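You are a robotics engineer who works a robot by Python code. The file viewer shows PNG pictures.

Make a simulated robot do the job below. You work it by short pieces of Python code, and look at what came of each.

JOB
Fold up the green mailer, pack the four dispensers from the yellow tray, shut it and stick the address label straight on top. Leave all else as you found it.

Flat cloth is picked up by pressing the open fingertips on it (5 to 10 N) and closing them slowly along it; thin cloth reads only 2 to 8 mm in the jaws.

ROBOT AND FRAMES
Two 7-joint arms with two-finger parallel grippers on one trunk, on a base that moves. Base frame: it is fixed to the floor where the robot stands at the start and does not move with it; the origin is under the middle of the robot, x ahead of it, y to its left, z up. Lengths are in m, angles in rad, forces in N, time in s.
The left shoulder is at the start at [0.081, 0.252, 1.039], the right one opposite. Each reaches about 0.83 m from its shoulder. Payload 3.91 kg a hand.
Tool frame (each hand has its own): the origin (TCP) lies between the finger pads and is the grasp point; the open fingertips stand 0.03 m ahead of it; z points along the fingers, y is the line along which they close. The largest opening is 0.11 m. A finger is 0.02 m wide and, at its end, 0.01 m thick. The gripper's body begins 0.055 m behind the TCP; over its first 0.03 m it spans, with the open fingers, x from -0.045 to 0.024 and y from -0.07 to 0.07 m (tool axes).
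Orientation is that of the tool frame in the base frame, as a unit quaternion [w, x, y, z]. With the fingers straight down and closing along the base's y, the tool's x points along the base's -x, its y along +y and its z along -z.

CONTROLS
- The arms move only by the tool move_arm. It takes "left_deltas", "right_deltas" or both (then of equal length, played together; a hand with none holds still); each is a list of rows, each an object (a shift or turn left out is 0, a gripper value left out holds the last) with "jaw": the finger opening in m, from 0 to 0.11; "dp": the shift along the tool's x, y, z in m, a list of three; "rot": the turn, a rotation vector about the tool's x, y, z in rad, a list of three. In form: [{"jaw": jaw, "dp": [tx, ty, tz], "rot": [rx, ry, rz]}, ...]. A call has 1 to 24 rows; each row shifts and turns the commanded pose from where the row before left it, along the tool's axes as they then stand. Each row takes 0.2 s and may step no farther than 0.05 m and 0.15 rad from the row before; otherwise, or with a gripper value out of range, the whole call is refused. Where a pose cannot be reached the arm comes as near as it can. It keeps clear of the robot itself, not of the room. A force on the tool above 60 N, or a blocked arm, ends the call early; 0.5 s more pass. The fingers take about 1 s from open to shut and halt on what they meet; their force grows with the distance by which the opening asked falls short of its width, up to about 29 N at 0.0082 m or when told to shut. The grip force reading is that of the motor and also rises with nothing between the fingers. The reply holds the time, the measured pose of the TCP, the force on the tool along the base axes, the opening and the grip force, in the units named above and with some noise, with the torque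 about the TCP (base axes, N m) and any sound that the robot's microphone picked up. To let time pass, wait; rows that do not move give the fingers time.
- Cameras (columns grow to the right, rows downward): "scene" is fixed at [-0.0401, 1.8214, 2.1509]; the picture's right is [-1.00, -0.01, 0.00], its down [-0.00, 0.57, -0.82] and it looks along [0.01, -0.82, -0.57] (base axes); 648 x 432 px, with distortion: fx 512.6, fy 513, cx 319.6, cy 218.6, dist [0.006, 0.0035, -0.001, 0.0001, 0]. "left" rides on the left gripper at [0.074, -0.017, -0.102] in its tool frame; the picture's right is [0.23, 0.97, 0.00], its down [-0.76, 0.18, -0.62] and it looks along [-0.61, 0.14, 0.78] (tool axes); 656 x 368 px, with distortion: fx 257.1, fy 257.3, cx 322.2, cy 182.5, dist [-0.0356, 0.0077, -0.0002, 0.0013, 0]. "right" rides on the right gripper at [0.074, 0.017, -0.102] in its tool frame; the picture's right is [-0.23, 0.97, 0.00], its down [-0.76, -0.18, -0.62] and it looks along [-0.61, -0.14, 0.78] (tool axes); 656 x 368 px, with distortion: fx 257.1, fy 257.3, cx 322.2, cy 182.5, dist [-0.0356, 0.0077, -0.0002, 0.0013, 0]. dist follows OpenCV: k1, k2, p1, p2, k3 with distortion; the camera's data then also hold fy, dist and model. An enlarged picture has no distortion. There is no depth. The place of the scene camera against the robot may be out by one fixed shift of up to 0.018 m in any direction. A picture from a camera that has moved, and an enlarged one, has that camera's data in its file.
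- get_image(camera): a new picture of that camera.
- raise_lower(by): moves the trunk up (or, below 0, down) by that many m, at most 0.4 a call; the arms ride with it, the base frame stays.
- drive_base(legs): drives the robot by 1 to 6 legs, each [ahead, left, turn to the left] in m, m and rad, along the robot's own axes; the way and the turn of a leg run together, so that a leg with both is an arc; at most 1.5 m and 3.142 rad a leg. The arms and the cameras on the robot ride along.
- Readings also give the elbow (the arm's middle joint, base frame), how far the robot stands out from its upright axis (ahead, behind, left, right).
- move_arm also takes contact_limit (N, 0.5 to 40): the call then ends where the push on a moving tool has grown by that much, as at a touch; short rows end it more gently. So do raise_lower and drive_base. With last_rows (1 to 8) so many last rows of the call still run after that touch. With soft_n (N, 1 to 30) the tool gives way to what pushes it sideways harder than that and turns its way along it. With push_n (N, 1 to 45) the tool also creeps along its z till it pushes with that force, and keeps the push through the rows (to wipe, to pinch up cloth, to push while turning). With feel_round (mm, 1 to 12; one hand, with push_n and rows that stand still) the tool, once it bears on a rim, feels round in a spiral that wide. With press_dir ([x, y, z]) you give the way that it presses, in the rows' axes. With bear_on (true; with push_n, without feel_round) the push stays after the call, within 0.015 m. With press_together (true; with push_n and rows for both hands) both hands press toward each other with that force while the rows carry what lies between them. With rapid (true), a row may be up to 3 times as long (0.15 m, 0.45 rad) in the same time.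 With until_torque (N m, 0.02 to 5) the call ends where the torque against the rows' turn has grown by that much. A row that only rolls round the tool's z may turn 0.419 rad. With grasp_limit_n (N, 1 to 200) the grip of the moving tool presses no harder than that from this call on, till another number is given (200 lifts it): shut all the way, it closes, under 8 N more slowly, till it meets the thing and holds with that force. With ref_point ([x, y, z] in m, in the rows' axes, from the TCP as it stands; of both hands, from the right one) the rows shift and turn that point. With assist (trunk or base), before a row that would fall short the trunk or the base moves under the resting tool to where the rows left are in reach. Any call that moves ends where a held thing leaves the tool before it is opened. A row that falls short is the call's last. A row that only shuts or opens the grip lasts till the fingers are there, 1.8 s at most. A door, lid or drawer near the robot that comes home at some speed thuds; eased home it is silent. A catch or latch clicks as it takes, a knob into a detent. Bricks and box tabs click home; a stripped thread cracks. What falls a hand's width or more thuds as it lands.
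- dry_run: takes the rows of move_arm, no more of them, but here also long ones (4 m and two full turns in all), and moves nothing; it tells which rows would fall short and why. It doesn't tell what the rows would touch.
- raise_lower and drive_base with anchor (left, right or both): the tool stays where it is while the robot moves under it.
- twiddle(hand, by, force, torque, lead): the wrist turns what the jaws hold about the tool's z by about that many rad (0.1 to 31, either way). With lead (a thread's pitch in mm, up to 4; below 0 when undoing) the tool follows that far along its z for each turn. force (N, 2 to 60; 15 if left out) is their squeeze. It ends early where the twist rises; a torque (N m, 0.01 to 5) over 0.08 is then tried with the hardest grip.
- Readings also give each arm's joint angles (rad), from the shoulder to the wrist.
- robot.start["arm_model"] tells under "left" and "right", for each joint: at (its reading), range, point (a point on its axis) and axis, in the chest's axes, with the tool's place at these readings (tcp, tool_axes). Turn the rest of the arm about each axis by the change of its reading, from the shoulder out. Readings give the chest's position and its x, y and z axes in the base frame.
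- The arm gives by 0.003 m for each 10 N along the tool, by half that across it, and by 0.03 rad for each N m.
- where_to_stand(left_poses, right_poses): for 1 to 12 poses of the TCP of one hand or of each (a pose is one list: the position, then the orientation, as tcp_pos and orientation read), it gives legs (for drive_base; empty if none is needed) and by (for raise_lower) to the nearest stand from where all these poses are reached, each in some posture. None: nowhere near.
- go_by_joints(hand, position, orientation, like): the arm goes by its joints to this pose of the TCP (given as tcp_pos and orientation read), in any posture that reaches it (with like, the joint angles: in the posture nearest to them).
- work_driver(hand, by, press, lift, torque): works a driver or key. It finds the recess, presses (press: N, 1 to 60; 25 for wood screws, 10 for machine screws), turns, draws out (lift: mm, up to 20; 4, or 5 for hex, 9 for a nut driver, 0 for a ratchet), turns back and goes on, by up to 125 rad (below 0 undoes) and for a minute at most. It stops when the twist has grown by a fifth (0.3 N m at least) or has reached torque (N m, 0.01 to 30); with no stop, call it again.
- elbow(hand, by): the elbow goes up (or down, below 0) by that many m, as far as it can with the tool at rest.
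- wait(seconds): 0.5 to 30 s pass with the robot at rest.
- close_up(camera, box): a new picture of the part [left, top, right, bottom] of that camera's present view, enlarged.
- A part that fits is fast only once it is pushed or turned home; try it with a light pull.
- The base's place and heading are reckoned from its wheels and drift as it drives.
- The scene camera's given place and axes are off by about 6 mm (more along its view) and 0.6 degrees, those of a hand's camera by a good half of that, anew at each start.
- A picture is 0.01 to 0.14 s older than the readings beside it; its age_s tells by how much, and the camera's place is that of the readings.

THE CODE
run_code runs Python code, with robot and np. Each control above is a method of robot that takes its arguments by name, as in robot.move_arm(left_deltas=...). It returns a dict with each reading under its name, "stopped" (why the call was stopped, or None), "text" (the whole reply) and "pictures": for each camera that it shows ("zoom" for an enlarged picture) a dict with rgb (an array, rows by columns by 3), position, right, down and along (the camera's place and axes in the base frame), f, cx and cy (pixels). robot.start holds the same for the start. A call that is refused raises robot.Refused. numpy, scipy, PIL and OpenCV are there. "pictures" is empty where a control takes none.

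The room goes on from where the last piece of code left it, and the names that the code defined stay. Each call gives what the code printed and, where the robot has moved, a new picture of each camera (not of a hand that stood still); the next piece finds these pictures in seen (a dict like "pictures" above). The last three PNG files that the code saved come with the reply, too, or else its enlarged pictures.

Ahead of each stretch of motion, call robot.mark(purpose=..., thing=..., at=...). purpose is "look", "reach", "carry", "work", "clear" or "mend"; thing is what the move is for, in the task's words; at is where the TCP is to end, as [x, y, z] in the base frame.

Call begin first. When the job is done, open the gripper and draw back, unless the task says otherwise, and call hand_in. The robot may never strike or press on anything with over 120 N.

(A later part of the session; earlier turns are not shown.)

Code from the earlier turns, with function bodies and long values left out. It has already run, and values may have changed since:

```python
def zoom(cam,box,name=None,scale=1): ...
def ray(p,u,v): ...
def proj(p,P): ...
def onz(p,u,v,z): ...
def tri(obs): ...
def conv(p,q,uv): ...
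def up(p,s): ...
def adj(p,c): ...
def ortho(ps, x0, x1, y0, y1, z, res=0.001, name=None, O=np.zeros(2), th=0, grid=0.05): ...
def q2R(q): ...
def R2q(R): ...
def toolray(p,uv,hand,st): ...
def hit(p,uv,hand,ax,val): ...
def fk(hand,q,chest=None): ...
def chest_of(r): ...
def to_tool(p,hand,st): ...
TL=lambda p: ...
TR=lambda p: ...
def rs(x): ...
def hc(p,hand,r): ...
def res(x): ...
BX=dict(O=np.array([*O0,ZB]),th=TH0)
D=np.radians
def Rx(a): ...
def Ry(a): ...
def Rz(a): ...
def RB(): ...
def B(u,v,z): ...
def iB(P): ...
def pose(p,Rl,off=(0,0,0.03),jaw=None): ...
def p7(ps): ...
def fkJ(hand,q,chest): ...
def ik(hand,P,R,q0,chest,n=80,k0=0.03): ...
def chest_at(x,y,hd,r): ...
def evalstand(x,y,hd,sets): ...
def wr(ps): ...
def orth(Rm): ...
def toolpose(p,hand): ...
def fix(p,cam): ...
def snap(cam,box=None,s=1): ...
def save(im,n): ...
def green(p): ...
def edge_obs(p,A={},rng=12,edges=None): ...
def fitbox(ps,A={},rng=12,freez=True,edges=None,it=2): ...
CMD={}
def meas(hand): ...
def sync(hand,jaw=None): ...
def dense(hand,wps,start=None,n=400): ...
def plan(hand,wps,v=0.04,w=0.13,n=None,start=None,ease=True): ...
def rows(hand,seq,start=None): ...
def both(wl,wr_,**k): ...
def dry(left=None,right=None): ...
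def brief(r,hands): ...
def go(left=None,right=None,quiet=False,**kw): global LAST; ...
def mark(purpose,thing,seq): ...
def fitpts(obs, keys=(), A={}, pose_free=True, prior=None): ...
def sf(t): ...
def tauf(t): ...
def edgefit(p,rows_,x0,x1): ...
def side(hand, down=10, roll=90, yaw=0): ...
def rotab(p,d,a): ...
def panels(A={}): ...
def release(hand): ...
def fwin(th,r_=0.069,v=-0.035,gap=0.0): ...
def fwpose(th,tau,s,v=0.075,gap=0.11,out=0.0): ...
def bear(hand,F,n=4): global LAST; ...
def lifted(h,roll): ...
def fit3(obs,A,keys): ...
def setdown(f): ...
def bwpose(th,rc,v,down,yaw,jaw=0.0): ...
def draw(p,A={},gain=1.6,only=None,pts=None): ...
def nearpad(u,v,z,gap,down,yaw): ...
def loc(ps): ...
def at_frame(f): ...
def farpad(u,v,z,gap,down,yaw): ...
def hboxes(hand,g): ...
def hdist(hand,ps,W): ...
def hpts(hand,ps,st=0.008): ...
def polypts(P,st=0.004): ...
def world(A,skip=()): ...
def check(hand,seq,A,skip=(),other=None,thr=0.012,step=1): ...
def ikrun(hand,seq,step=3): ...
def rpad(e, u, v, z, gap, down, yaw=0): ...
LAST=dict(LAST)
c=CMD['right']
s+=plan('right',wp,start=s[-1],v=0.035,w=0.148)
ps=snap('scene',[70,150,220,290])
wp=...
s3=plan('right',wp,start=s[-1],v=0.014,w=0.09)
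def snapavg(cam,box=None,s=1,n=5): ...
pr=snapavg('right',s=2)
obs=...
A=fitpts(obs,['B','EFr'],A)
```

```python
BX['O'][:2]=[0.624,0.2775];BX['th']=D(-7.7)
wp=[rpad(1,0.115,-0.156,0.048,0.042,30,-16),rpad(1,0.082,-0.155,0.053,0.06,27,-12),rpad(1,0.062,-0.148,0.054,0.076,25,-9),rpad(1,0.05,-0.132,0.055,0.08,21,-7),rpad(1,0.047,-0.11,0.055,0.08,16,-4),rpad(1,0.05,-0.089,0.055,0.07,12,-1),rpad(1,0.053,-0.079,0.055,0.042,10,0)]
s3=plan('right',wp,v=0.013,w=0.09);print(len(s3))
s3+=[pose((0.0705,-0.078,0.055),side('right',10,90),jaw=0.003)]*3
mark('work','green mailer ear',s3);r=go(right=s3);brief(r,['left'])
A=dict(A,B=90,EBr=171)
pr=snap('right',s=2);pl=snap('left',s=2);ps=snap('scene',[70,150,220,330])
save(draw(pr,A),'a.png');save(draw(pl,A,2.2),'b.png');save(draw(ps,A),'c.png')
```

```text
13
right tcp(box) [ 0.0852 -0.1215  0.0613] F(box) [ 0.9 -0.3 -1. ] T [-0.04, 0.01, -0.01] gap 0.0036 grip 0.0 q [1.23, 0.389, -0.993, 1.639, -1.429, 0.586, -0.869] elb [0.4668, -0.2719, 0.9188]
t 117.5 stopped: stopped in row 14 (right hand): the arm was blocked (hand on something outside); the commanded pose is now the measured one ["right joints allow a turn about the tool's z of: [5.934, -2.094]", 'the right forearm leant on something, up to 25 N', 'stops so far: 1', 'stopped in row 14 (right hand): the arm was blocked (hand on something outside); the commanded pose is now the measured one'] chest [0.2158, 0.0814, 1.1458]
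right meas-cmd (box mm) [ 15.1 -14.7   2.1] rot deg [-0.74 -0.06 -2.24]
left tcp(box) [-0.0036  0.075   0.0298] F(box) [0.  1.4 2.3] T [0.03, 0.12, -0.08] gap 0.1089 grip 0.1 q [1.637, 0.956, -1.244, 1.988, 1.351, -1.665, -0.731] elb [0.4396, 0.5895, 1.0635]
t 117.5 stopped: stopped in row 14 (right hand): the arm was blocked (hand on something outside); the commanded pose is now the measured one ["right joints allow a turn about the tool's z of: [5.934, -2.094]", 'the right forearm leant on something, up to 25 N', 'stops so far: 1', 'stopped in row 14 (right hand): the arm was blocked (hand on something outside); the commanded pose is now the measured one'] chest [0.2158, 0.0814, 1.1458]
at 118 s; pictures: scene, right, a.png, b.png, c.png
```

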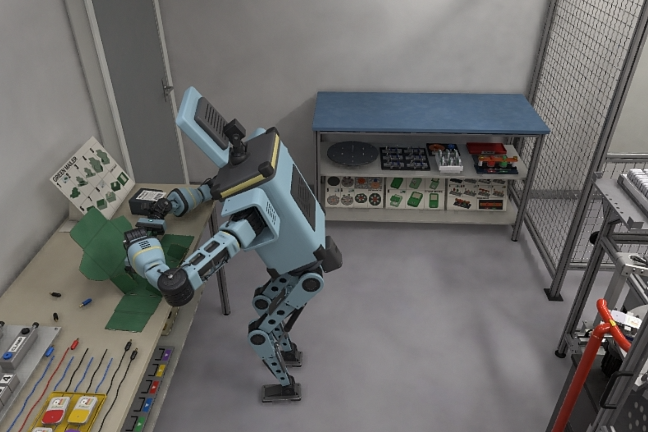

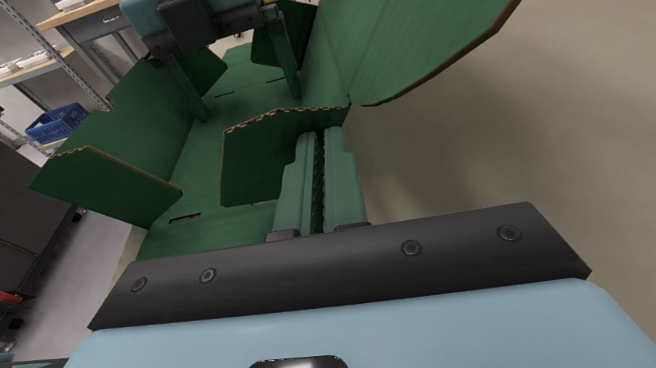

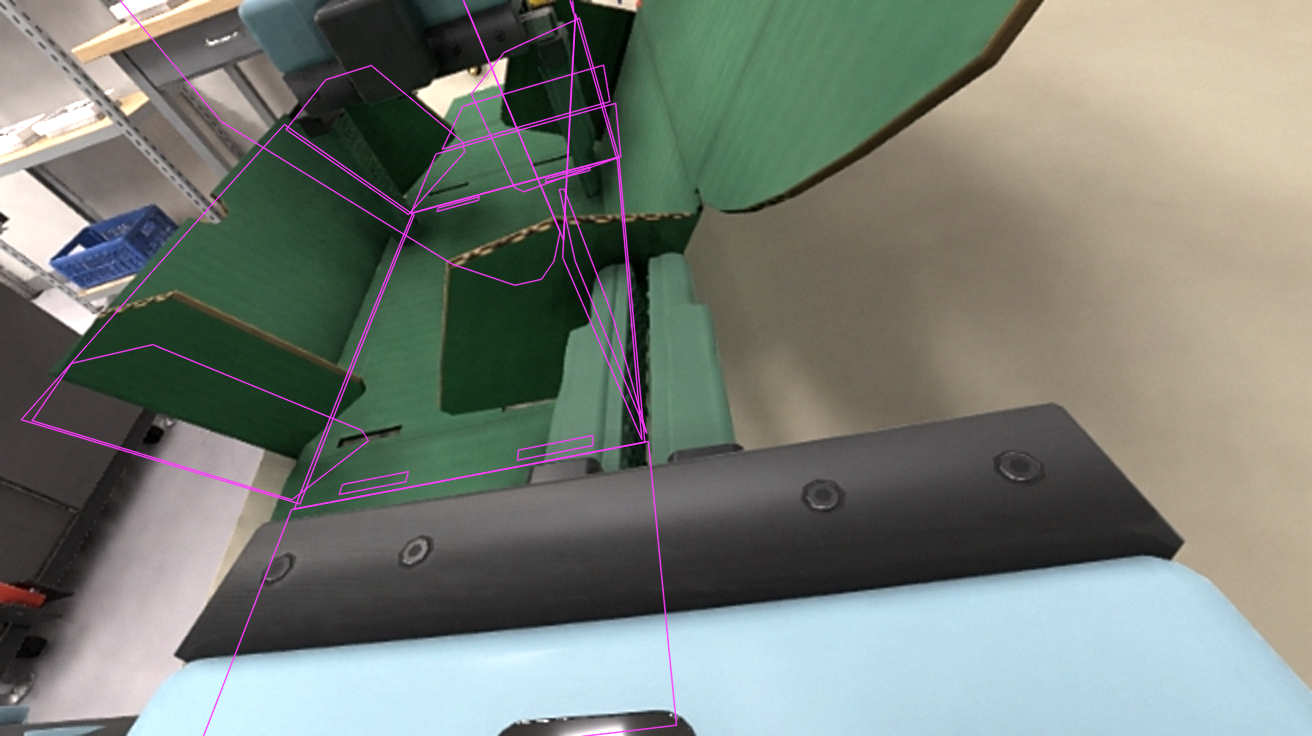

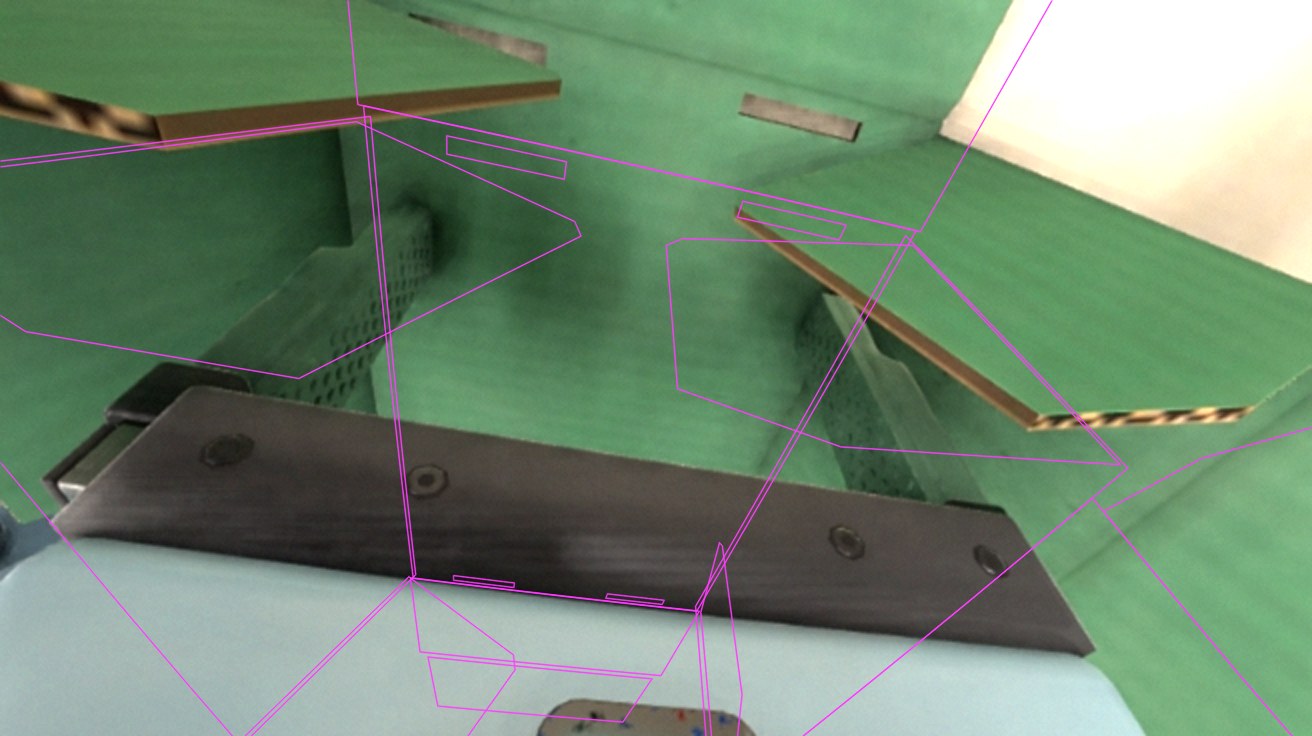

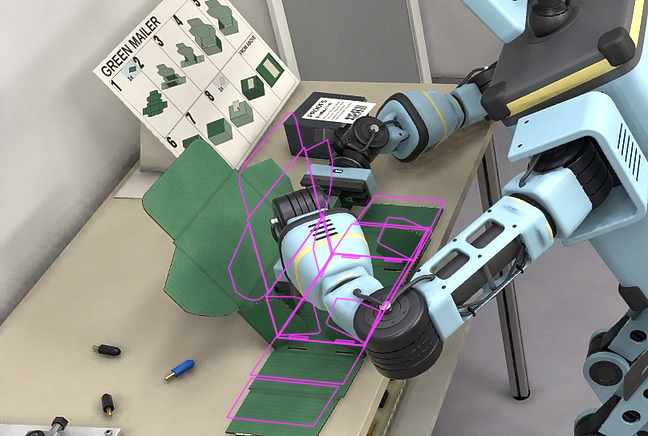

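```python
print(LAST['text'])
ps=snap('scene',[70,190,220,330]);save(draw(ps,None),'a.png')
ps2=snap('scene',[120,160,230,240],2);save(draw(ps2,None,1.3,pts=np.array([(0.737,-0.125,0.8605),(0.84,-0.145,0.8605),(0.715,-0.237,0.928),(0.818,-0.257,0.928),(0.84,-0.145,0.928)])),'b.png')
q=LAST['right_joint angles'];P_,R_,pts_=fk('right',q,chest_of(LAST));print(pts_.round(3))
```

```text
time_s: 117.5
left_tcp_pos: [0.6305, 0.3523, 0.8928]
left_orientation: [-0.003, 0.756, 0.654, 0.006]
left_wrist_force: [0.2, 1.4, 2.3]
left_ft_torque: [0.03, 0.12, -0.08]
left_finger_gap: 0.1089
left_gripper_force: 0.1
left_joint angles: [1.637, 0.956, -1.244, 1.988, 1.351, -1.665, -0.731]
left_elbow: [0.4396, 0.5895, 1.0635]
right_tcp_pos: [0.6922, 0.1457, 0.9243]
right_orientation: [-0.41, 0.59, 0.495, 0.488]
right_wrist_force: [0.9, -0.4, -1.0]
right_ft_torque: [-0.04, 0.01, -0.01]
right_finger_gap: 0.0036
right_gripper_force: 0.0
right_joint angles: [1.23, 0.389, -0.993, 1.639, -1.429, 0.586, -0.869]
right_elbow: [0.4668, -0.2719, 0.9188]
right joints allow a turn about the tool's z of: [5.934, -2.094]
the right forearm leant on something, up to 25 N
trunk travel left (down, up): [-0.401, 0.114]
robot x, y, heading: [0.1718, 0.0822, -0.0]
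stands out: [0.567, 0.292, 0.581, 0.432]
chest position: [0.2158, 0.0814, 1.1458]
chest axes: [[0.8943, -0.0008, -0.4475], [0.0008, 1.0, -0.0003], [0.4475, -0.0001, 0.8943]]
stops so far: 1
stopped in row 14 (right hand): the arm was blocked (hand on something outside); the commanded pose is now the measured one
[[ 0.234 -0.101  1.137]
 [ 0.233 -0.171  1.137]
 [ 0.298 -0.209  1.07 ]
 [ 0.465 -0.274  0.92 ]
 [ 0.542 -0.205  0.919]
 [ 0.661 -0.038  0.96 ]
 [ 0.67   0.015  0.949]]
at 118 s; pictures: a.png, b.png
```

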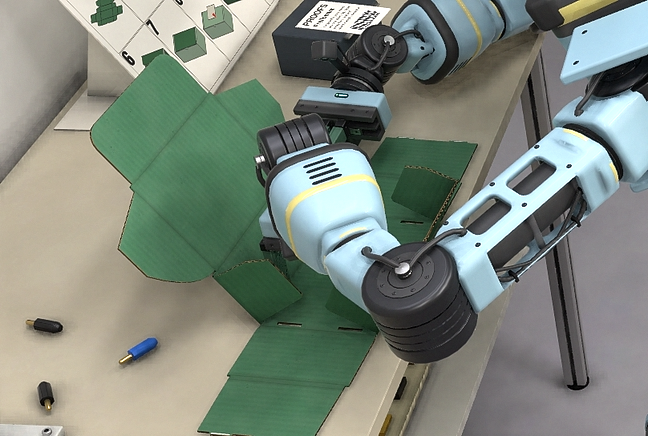

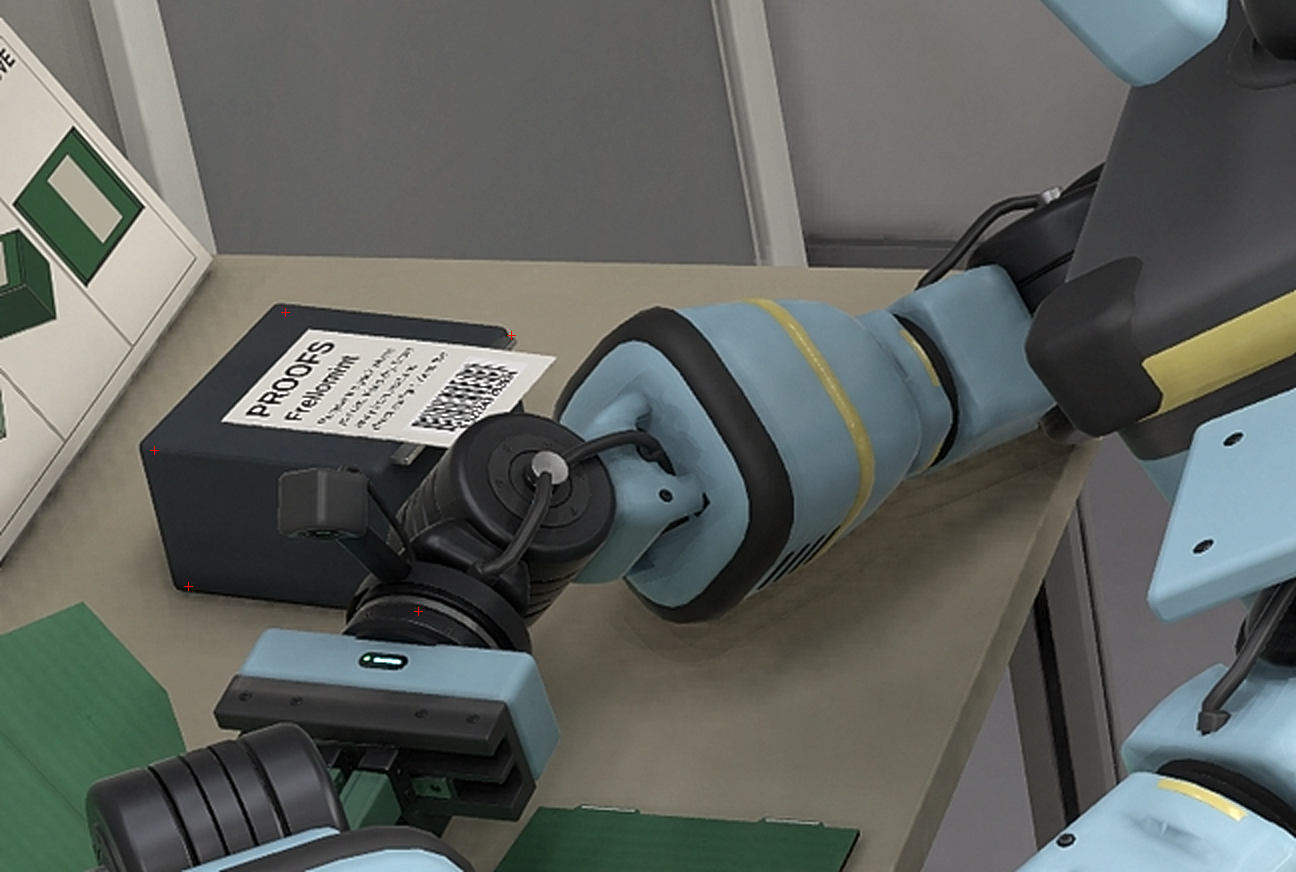

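```python
pr=snap('right',s=2);pl=snap('left',s=2)
obsl=[(pl,'slot1l',(0,1,2,3),(800,117)),(pl,'slot-1l',(0,1,2,3),(480,43)),(pl,'EFl',(1,2),(560,88)),(pl,'EFl',3,(160,130)),(pl,'EBl',(1,2),(738,208)),(pl,'EBl',3,(1033,422)),(pl,'EBl',4,(1247,413))]
obsr=[(pr,'slot-1r',(0,1,2,3),(370,436)),(pr,'slot-1l',(0,1,2,3),(448,190)),(pr,'slot1l',(0,1,2,3),(552,161)),(pr,'EBr',5,(697,212)),(pr,'EBr',3,(447,262)),(pr,'EBr',(1,2),(446,410)),(pr,'EFr',3,(174,294)),(pr,'EFr',(1,2),(363,388)),(pr,'EFr',5,(52,374))]
obss=[(ps,'Il',3,(285,450)),(ps,'Il',2,(197,431)),(ps,'Ir',3,(477,144)),(ps,'Ir',2,(384,137))]
A0=dict(F=62,B=65,EFl=91,EBl=101,EFr=88,EBr=85)
Al=fitpts(obsl,['F','B','EFl','EBl'],A0)
Ar=fitpts(obsr,['F','B','EFr','EBr'],A0)
A=fitpts(obsl+obsr,['F','B','EFl','EBl','EFr','EBr'],A0)
save(draw(pr,A),'a.png');save(draw(pl,A,2.2),'b.png');save(draw(ps,A),'c.png')
for h in('left','right'):
    t,R=meas(h);print(h,iB(t+0.03*R[:,2]),iB(np.array(LAST[h+'_tcp_pos'])+0.03*R[:,2]),(RB().T@R).round(2))
```

```text
pose [0.6218 0.3021] -6.59 {'F': 62.7, 'B': 59.0, 'EFl': 89.9, 'EBl': 102.0, 'EFr': 88, 'EBr': 85} res mm [ 0.7 -0.2 -0.2  0.2 -0.6 -1.   0.1  0.7 -0.1 -0.5  0.1  0.1 -0.1  0.7]
pose [0.6171 0.3013] -6.91 {'F': 62.7, 'B': 58.5, 'EFl': 91, 'EBl': 101, 'EFr': 88.5, 'EBr': 69.3} res mm [-0.6  1.6 -0.3  0.4 -0.3  0.3 -0.2  0.3  0.2  0.4 -0.1 -0.4 -0.3  0.3 -0.1 -0.5  2.  -0.1]
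pose [0.6183 0.3012] -7.65 {'F': 63.1, 'B': 57.9, 'EFl': 89.6, 'EBl': 99.3, 'EFr': 88.0, 'EBr': 69.3} res mm [-1.8  1.8 -2.1  0.6 -2.1 -0.6 -1.2  0.6 -1.  -1.7  0.8 -0.2 -1.4  1.6 -0.6  1.   2.4 -0.6  2.2 -0.2  0.7  1.3  0.5  0.5 -0.4 -0.4  0.5  0.4  0.1
  0.   3.5 -2.2]
left [0.0078 0.0519 0.0006] [ 0.0054  0.0526 -0.0002] [[ 0.01  1.    0.  ]
 [ 1.   -0.01  0.01]
 [ 0.01  0.   -1.  ]]
right [ 0.0955 -0.1156  0.0567] [ 0.0952 -0.1148  0.0557] [[ 0.01  1.    0.04]
 [ 0.19 -0.04  0.98]
 [ 0.98  0.   -0.19]]
at 118 s; pictures: a.png, b.png, c.png
```

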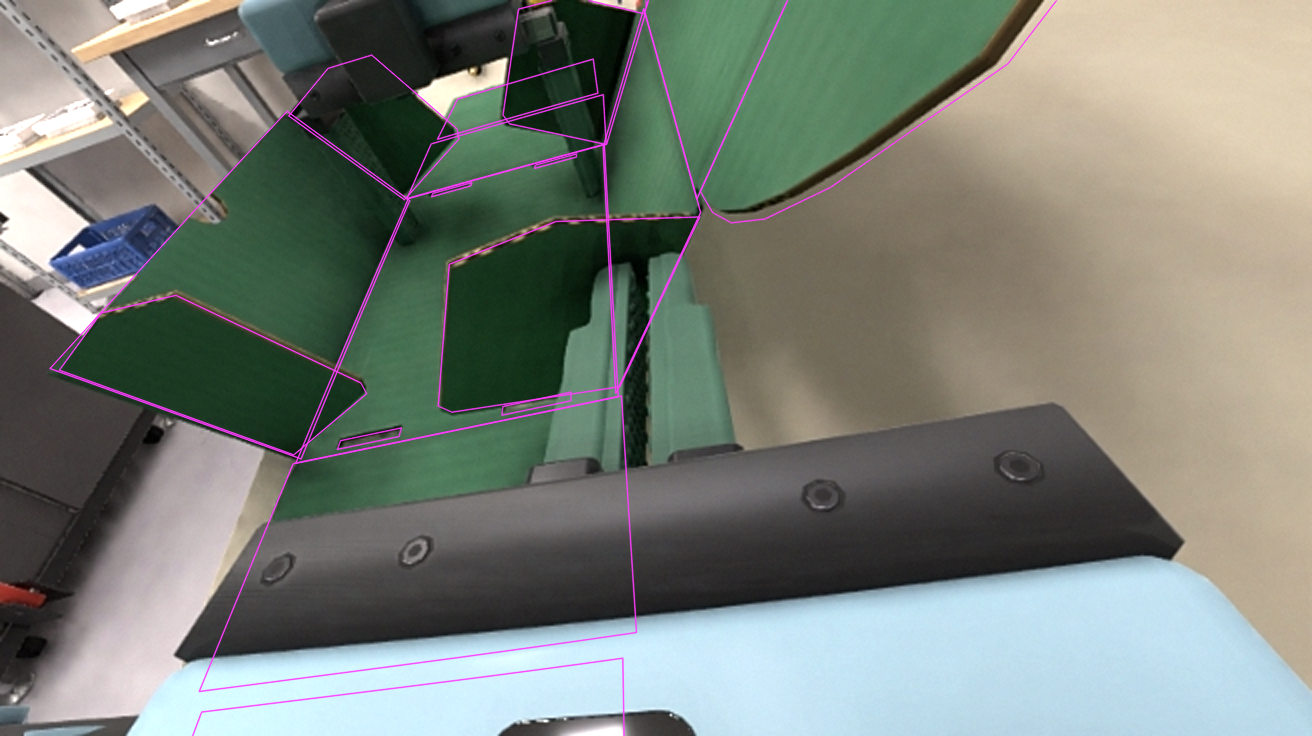

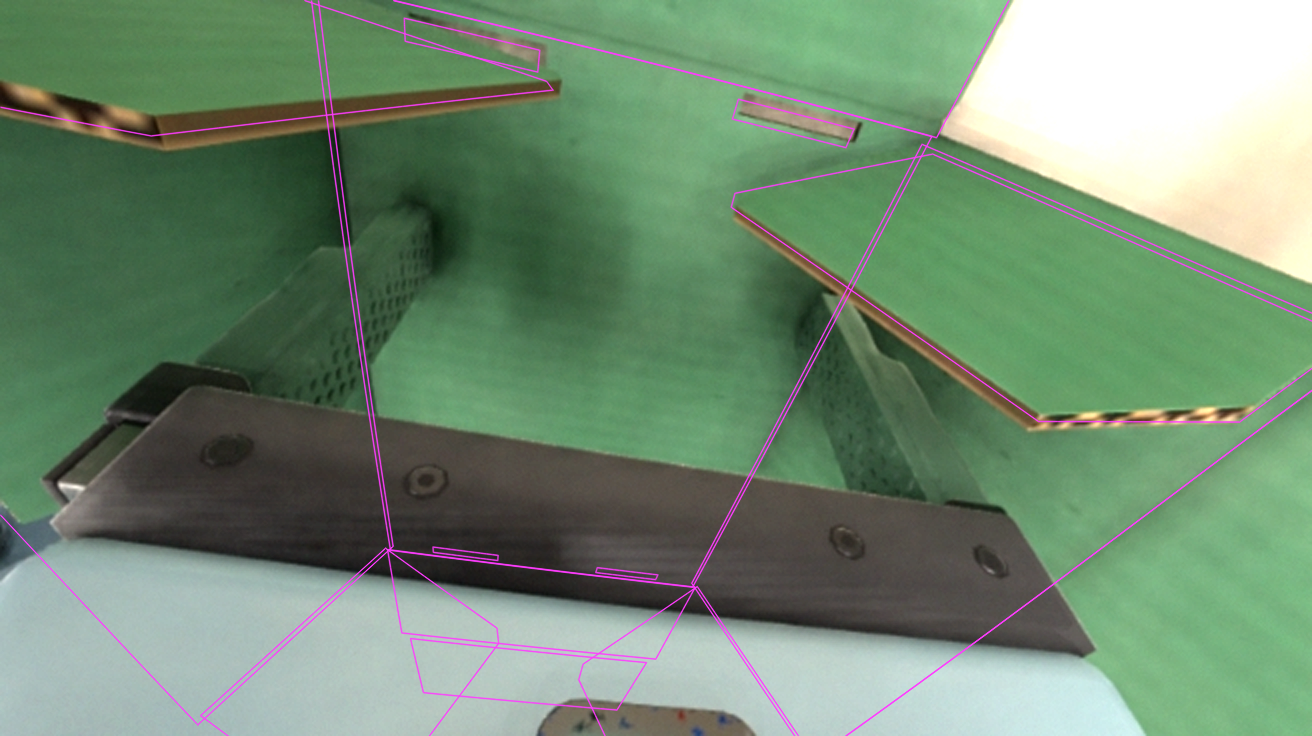

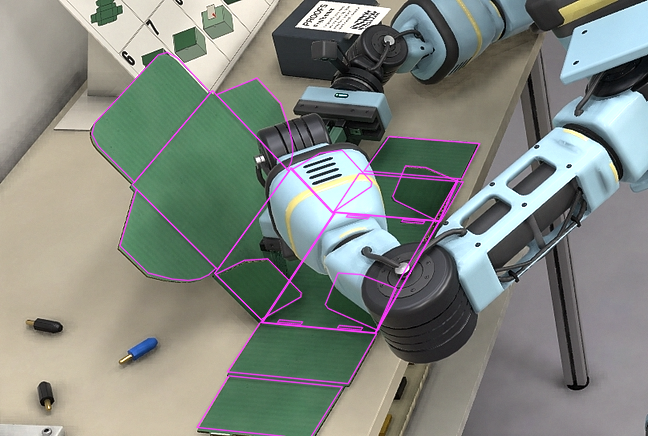

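```python
BX['O'][:2]=[0.6195,0.3015];BX['th']=D(-6.8)
def sync2(hand,jaw=None):
    t,R=meas(hand);t=(t+np.array(LAST[hand+'_tcp_pos']))/2
    CMD[hand]=(t,R,jaw if jaw is not None else CMD[hand][2])
sync2('right',0.0036);sync2('left',0.11)
robot.mark(purpose='mend',thing='green mailer ear',at=[float(x) for x in CMD['right'][0]])
r=robot.elbow(hand='right',by=0.12);LAST=r;brief(r,['right','left'])
c=CMD['left'];print(iB(c[0]))
s=[(c[0]+RB()@[-0.002,0,0.003],c[1],0.108),(c[0]+RB()@[-0.005,0,0.002],c[1],0.106)]
go(s);bear('left',25,n=4)
pr=snap('right',s=2);save(draw(pr,A),'a.png')
ps2=snap('scene',[120,160,230,240],2);save(draw(ps2,None,1.3),'b.png')
```

```text
right tcp(box) [ 0.0944 -0.1467  0.0614] F(box) [ 0.6 -0.8 -0.7] T [0.01, -0.04, -0.01] gap 0.0035 grip 0.0 q [1.717, 0.499, -1.669, 1.642, -0.138, 0.208, -1.78] elb [0.5253, -0.3012, 1.0352]
left tcp(box) [0.0086 0.0501 0.03  ] F(box) [0.  0.5 3.2] T [0.02, 0.04, 0.0] gap 0.1089 grip 0.0 q [1.641, 0.955, -1.243, 1.986, 1.356, -1.667, -0.73] elb [0.4398, 0.5886, 1.062]
t 119.7 stopped: None ['the right forearm leant on something, up to 30 N', 'stops so far: 1'] chest [0.2192, 0.0799, 1.1452]
[0.0061 0.0514 0.0302]
left tcp(box) [0.0013 0.0504 0.031 ] F(box) [ 0.8  0.3 -0.1] T [-0.03, -0.02, -0.01] gap 0.1054 grip 0.0 q [1.637, 0.969, -1.239, 2.014, 1.358, -1.669, -0.716] elb [0.4362, 0.5901, 1.063]
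t 121.3 stopped: None ["left joints allow a turn about the tool's z of: [2.269, -3.84]", 'stops so far: 1'] chest [0.2193, 0.0799, 1.1453]
left meas-cmd (box mm) [ 1.3 -1.  -0.6] rot deg [-0.07  0.07  0.14]
left tcp(box) [0.0012 0.0499 0.03  ] F(box) [-3.4  1.7 26.6] T [0.03, 0.4, 0.0] gap 0.1054 grip 0.3 q [1.63, 0.967, -1.237, 2.005, 1.356, -1.665, -0.723] elb [0.4375, 0.5916, 1.0597]
t 122.4 stopped: None ["left joints allow a turn about the tool's z of: [2.269, -3.84]", 'stops so far: 1'] chest [0.2174, 0.0805, 1.1456]
at 122 s; pictures: scene, left, a.png, b.png
```

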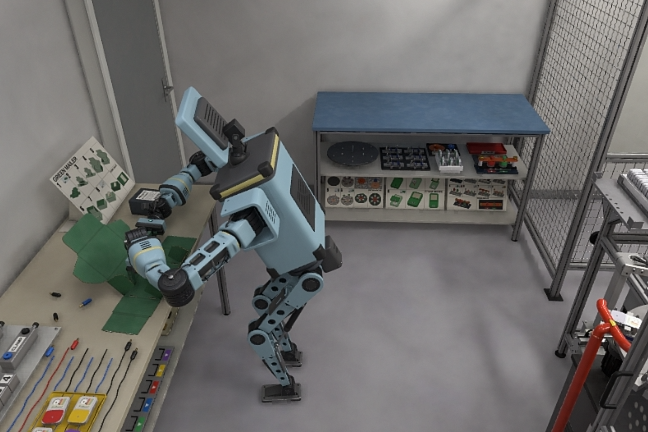

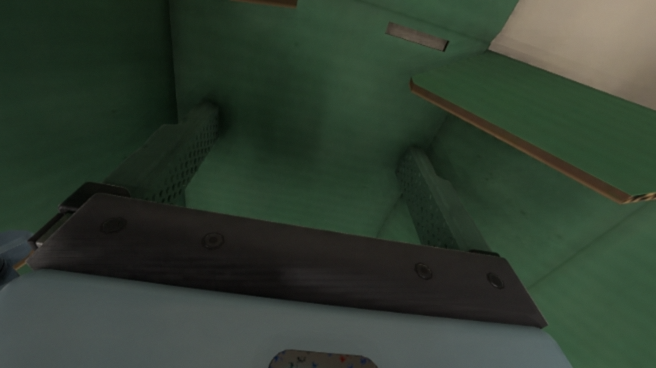

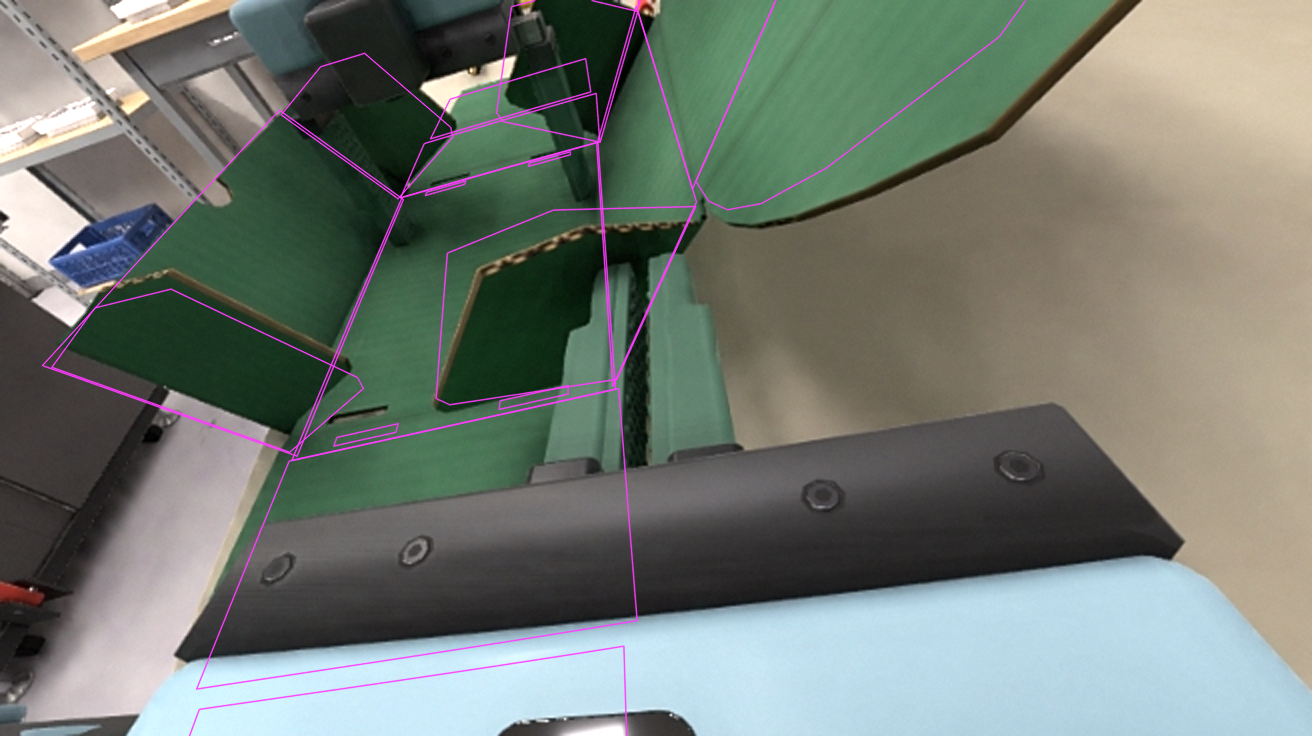

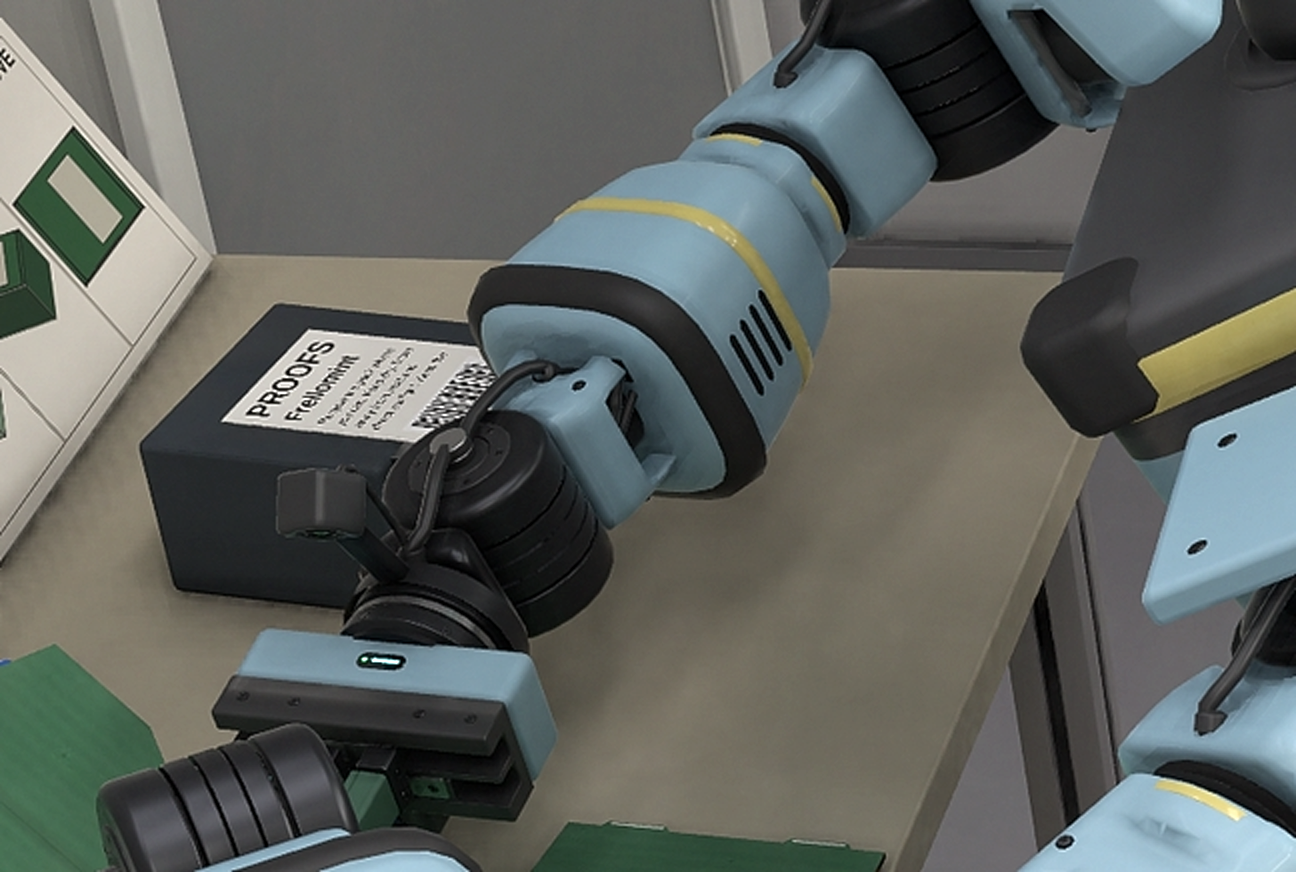

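```python
pr=snap('right',s=2);pl=snap('left',s=2);ps=snap('scene',[70,190,220,330])
save(draw(pr,None),'a.png');save(draw(pl,None,2.2),'b.png');save(draw(ps,None),'c.png')
```

```text
at 122 s; pictures: a.png, b.png, c.png
```

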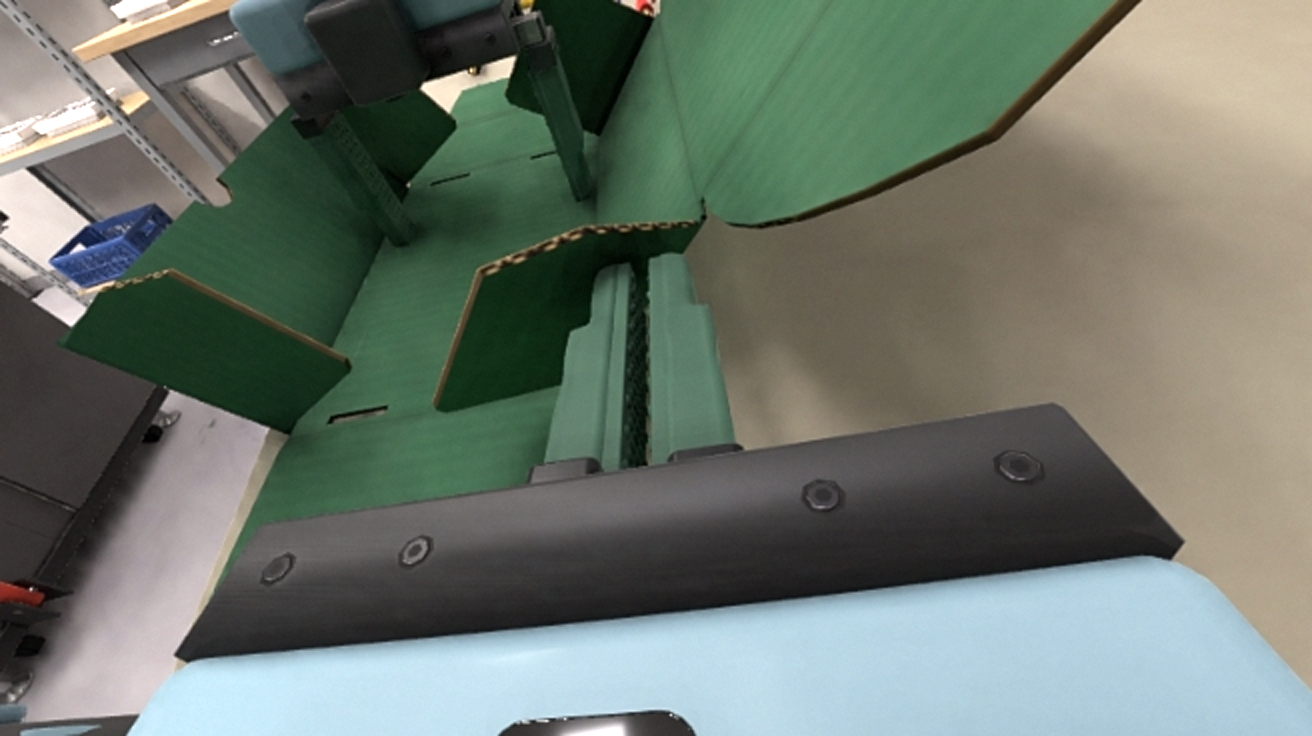

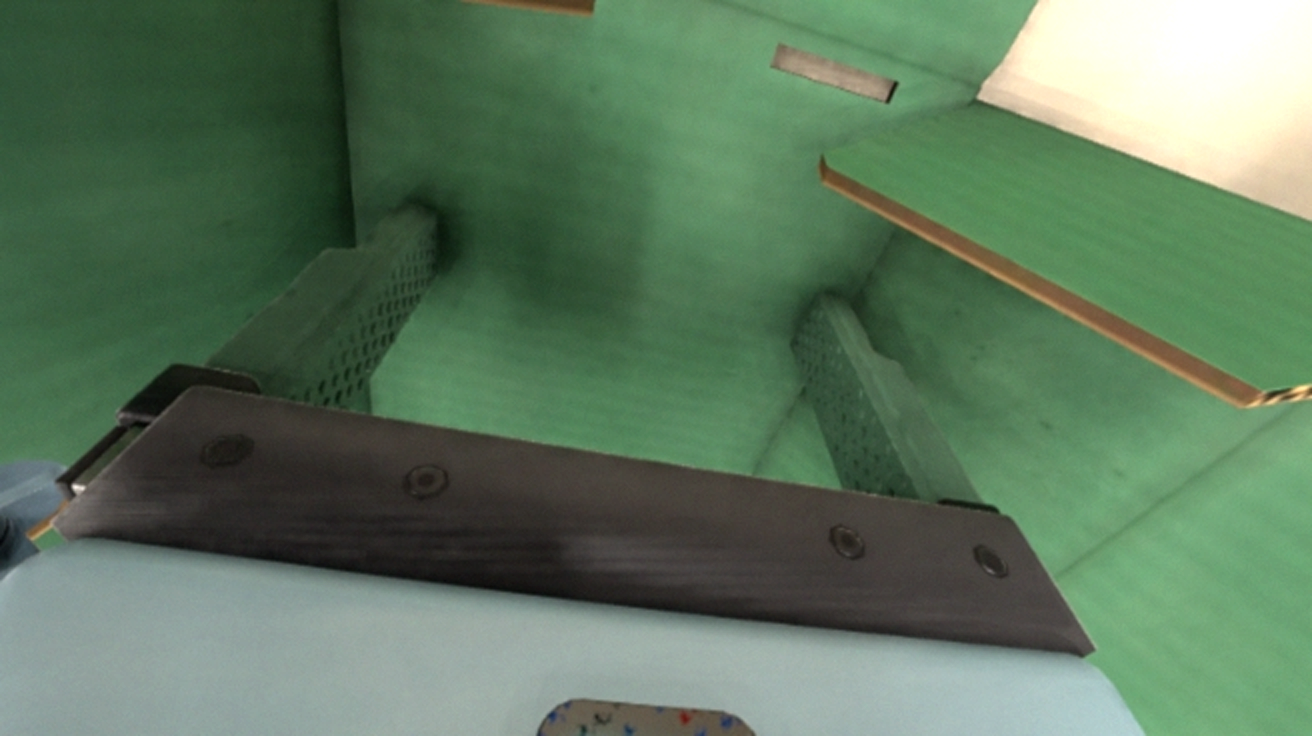

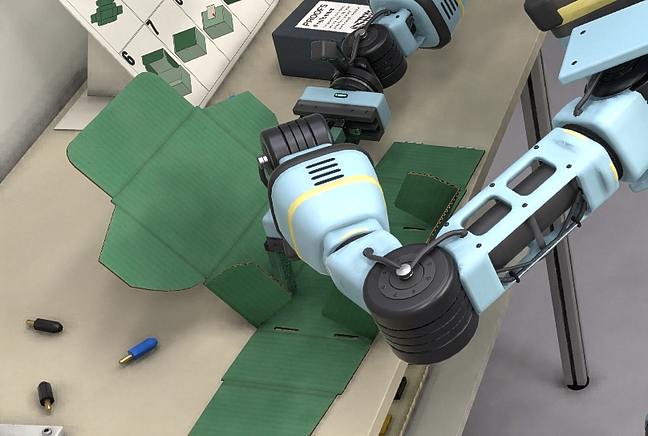

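```python
obsl=[(pl,'slot1l',(0,1,2,3),(835,73)),(pl,'EBl',(1,2),(822,168)),(pl,'EBl',3,(1256,398)),(pl,'base',2,(980,98))]
obsr=[(pr,'slot-1r',(0,1,2,3),(358,415)),(pr,'slot-1l',(0,1,2,3),(450,179)),(pr,'EBr',5,(700,221)),(pr,'EBr',3,(479,271)),(pr,'EBr',4,(585,230)),(pr,'EBr',(1,2),(439,407)),(pr,'EFr',3,(170,271)),(pr,'EFr',(1,2),(348,366)),(pr,'EFr',5,(62,345))]
obss=[(ps,'Ir',3,(485,151)),(ps,'Ir',2,(393,143)),(ps,'slot1l',(0,1,2,3),(286,329)),(ps,'slot-1l',(0,1,2,3),(344,336)),(ps,'Sl',2,(222,380)),(ps,'Sl',3,(340,395))]
A0=dict(F=62,B=50,EFl=90,EBl=101,EFr=88,EBr=60)
Al=fitpts(obsl,['B','EBl'],A0)
As=fitpts(obss,[],A0)
Ar=fitpts(obsr,['F','B','EFr','EBr'],A0)
A=Ar
save(draw(pr,A),'a.png');save(draw(ps,A),'c.png')
for h in('left','right'):
    t,R=meas(h);print(h,iB(t+0.03*R[:,2]),iB(np.array(LAST[h+'_tcp_pos'])+0.03*R[:,2]),(RB().T@R).round(2))
print(panels(A)['EBr'],B(-0.0655,-0.278,0),B(-0.0715,-0.1065,0))
```

```text
pose [0.6168 0.3147] -9.69 {'F': 62, 'B': 50.4, 'EFl': 90, 'EBl': 100.1, 'EFr': 88, 'EBr': 60} res mm [ 0.3  0.7 -0.2 -0.7  0.1  0.7 -0.2 -0.6]
pose [0.6157 0.3173] -9.35 {'F': 62, 'B': 50, 'EFl': 90, 'EBl': 101, 'EFr': 88, 'EBr': 60} res mm [-1.4  0.4  1.2 -0.8 -0.3  1.2  1.6  1.1 -1.5 -0.8  0.4 -1.2]
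pose [0.618  0.3106] -9.51 {'F': 62.9, 'B': 49.7, 'EFl': 90, 'EBl': 101, 'EFr': 88.6, 'EBr': 56.9} res mm [-0.6  1.2  0.4  0.2  0.6 -0.8  0.1 -0.1 -0.1 -0.9  0.   0.6 -0.7 -0.2  0.5 -0.2 -0.6 -1.3]
left [ 0.0034  0.0426 -0.0009] [0.0019 0.0415 0.    ] [[-0.02  1.    0.  ]
 [ 1.    0.02  0.01]
 [ 0.01  0.   -1.  ]]
right [ 0.1043 -0.1227  0.0552] [ 0.1028 -0.1215  0.0555] [[-0.    1.    0.01]
 [ 0.19 -0.01  0.98]
 [ 0.98  0.   -0.19]]
[[ 0.0729 -0.1032  0.0015]
 [ 0.0328 -0.1374  0.0355]
 [ 0.0328 -0.1399  0.0414]
 [ 0.07   -0.1399  0.0852]
 [ 0.0941 -0.1265  0.0819]
 [ 0.1234 -0.1032  0.061 ]] [0.5074 0.0472 0.863 ] [0.5298 0.2174 0.863 ]
at 122 s; pictures: a.png, c.png
```

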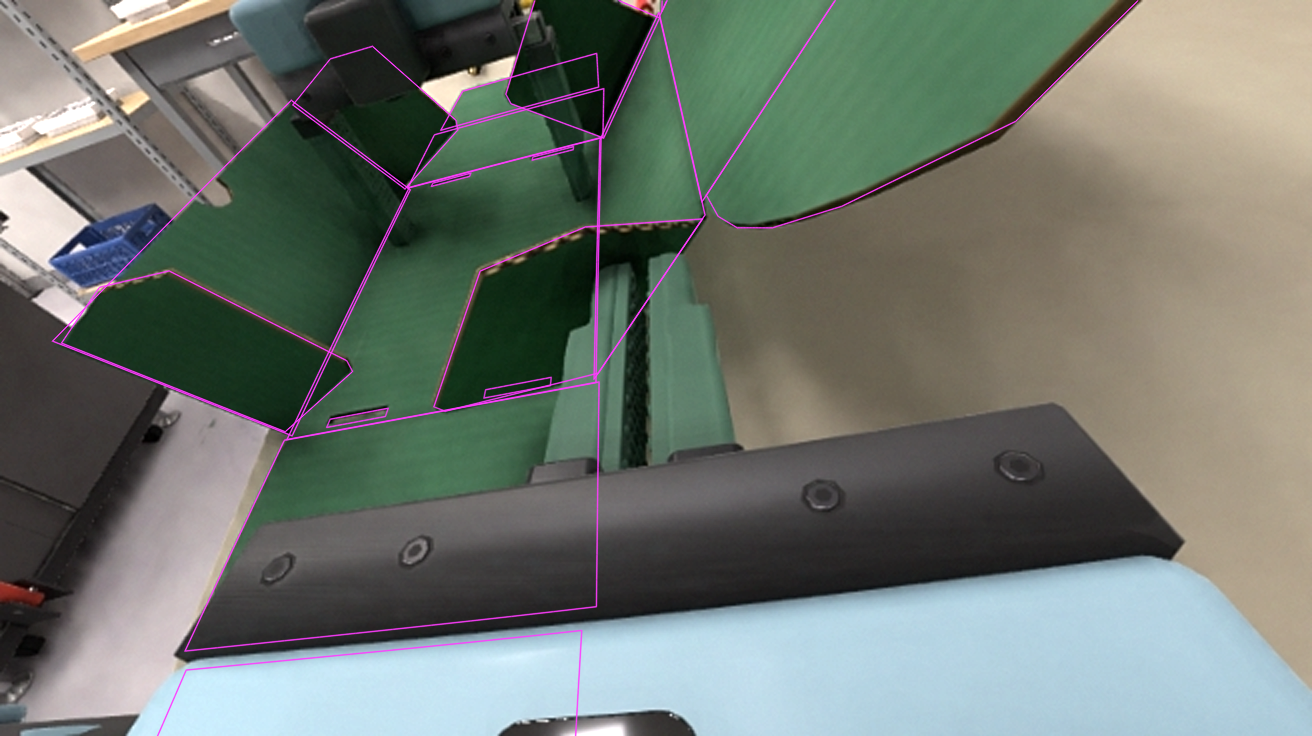

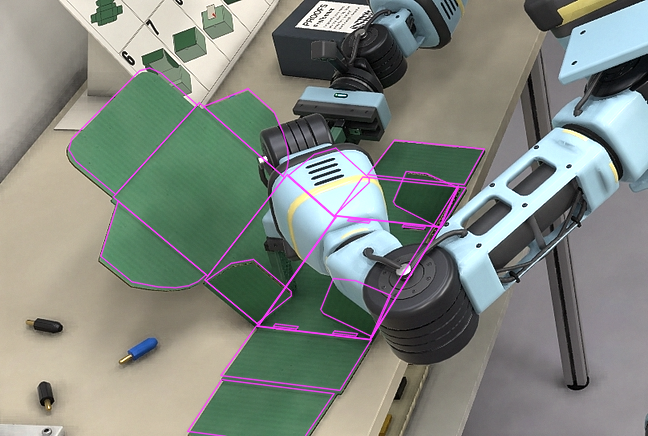

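```python
BX['O'][:2]=[0.6177,0.3118];BX['th']=D(-9.55)
sync2('right',0.0036)
wp=[rpad(1,0.078,-0.123,0.05,0.05,13,0),rpad(1,0.056,-0.119,0.044,0.088,14,2),rpad(1,0.05,-0.103,0.043,0.096,14,3),rpad(1,0.049,-0.091,0.045,0.09,13,2),rpad(1,0.05,-0.084,0.05,0.062,12,1),rpad(1,0.053,-0.082,0.053,0.042,11,0)]
s=plan('right',wp,v=0.011,w=0.08);print(len(s))
check('right',s,lambda i:dict(A,B=np.interp(i,[0,len(s)-4,len(s)-1],[45,45,80])),skip=('EBr','base','Sl','Il','EFl','EBl'),step=1)
ikrun('right',s,2);dry(right=s)
```

```text
10
0 tip [ 0.104 -0.123  0.054] g 0.015 ztab 29 ['label/drum 18']
1 tip [ 0.103 -0.123  0.052] g 0.038 ztab 29 ['Dr/tip+1 6', 'label/drum 18']
2 tip [ 0.102 -0.122  0.048] g 0.061 ztab 27 ['Dr/tip+1 6', 'label/drum 19']
3 tip [ 0.1   -0.119  0.045] g 0.084 ztab 24 ['Dr/tip+1 11', 'label/drum 24']
4 tip [ 0.099 -0.109  0.043] g 0.094 ztab 23 ['Dr/fin+1 11']
5 tip [ 0.098 -0.099  0.043] g 0.096 ztab 22 ['Dr/fin+1 10']
6 tip [ 0.094 -0.09   0.045] g 0.091 ztab 23 ['B/tip+1 11', 'L/tip+1 9', 'Dr/fin+1 4']
7 tip [ 0.087 -0.085  0.048] g 0.075 ztab 25 ['B/tip+1 10', 'L/tip+1 11', 'Dr/fin+1 10']
8 tip [ 0.078 -0.083  0.051] g 0.053 ztab 27 ['B/tip+1 7']
9 tip [ 0.074 -0.082  0.053] g 0.042 ztab 28 ['Dr/cam 9']
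0 [ 1.72  0.5  -1.68  1.64 -0.17  0.2  -1.75] err 0.000 margin 0.87 elb [ 0.53 -0.3   1.04] wr [ 0.66 -0.04  0.96]
2 [ 1.75  0.49 -1.71  1.63 -0.21  0.21 -1.68] err 0.000 margin 0.85 elb [ 0.53 -0.3   1.05] wr [ 0.66 -0.04  0.96]
4 [ 1.75  0.44 -1.71  1.58 -0.26  0.26 -1.64] err 0.000 margin 0.84 elb [ 0.53 -0.29  1.04] wr [ 0.67 -0.02  0.96]
6 [ 1.73  0.4  -1.69  1.56 -0.3   0.22 -1.61] err 0.000 margin 0.80 elb [ 0.54 -0.27  1.04] wr [ 0.67 -0.01  0.96]
8 [ 1.7   0.4  -1.67  1.63 -0.34  0.13 -1.58] err 0.000 margin 0.80 elb [ 0.53 -0.27  1.03] wr [0.65 0.   0.96]
9 [ 1.69  0.4  -1.66  1.65 -0.36  0.11 -1.57] err 0.000 margin 0.81 elb [ 0.53 -0.28  1.03] wr [0.64 0.01 0.96]
DRY every row is in reach
at 122 s; pictures: scene
```

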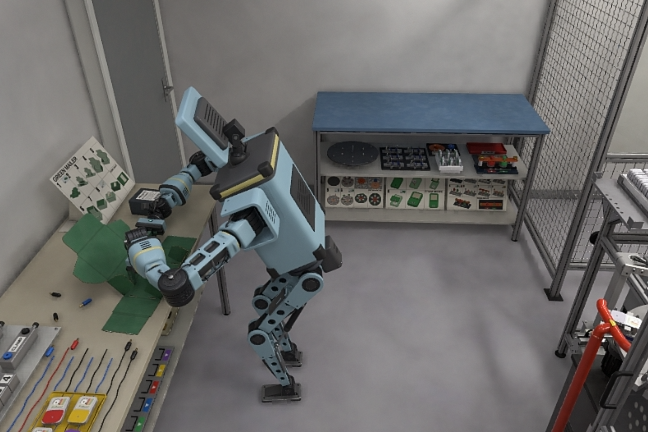

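```python
mark('mend','green mailer ear',s);r=go(right=s,contact_limit=10);brief(r,['left'])
pr=snap('right',s=2);save(draw(pr,dict(A,B=80,EBr=130)),'a.png')
```

```text
right tcp(box) [ 0.0748 -0.1121  0.06  ] F(box) [ 0.7 -1.7 -1.3] T [-0.02, 0.01, 0.04] gap 0.0428 grip 0.8 q [1.719, 0.4, -1.693, 1.653, -0.162, 0.099, -1.742] elb [0.5356, -0.2746, 1.035]
t 125.8 stopped: None ["right joints allow a turn about the tool's z of: [5.934, -2.269]", 'stops so far: 1'] chest [0.2174, 0.0804, 1.1455]
right meas-cmd (box mm) [ 1.4 -1.7  1. ] rot deg [-0.27  0.3  -0.01]
left tcp(box) [0.0023 0.04   0.03  ] F(box) [-3.3  2.  25.8] T [0.01, 0.34, 0.02] gap 0.1054 grip 0.1 q [1.63, 0.967, -1.237, 2.005, 1.356, -1.667, -0.723] elb [0.4375, 0.5916, 1.0597]
t 125.8 stopped: None ["right joints allow a turn about the tool's z of: [5.934, -2.269]", 'stops so far: 1'] chest [0.2174, 0.0804, 1.1455]
at 126 s; pictures: scene, right, a.png
```

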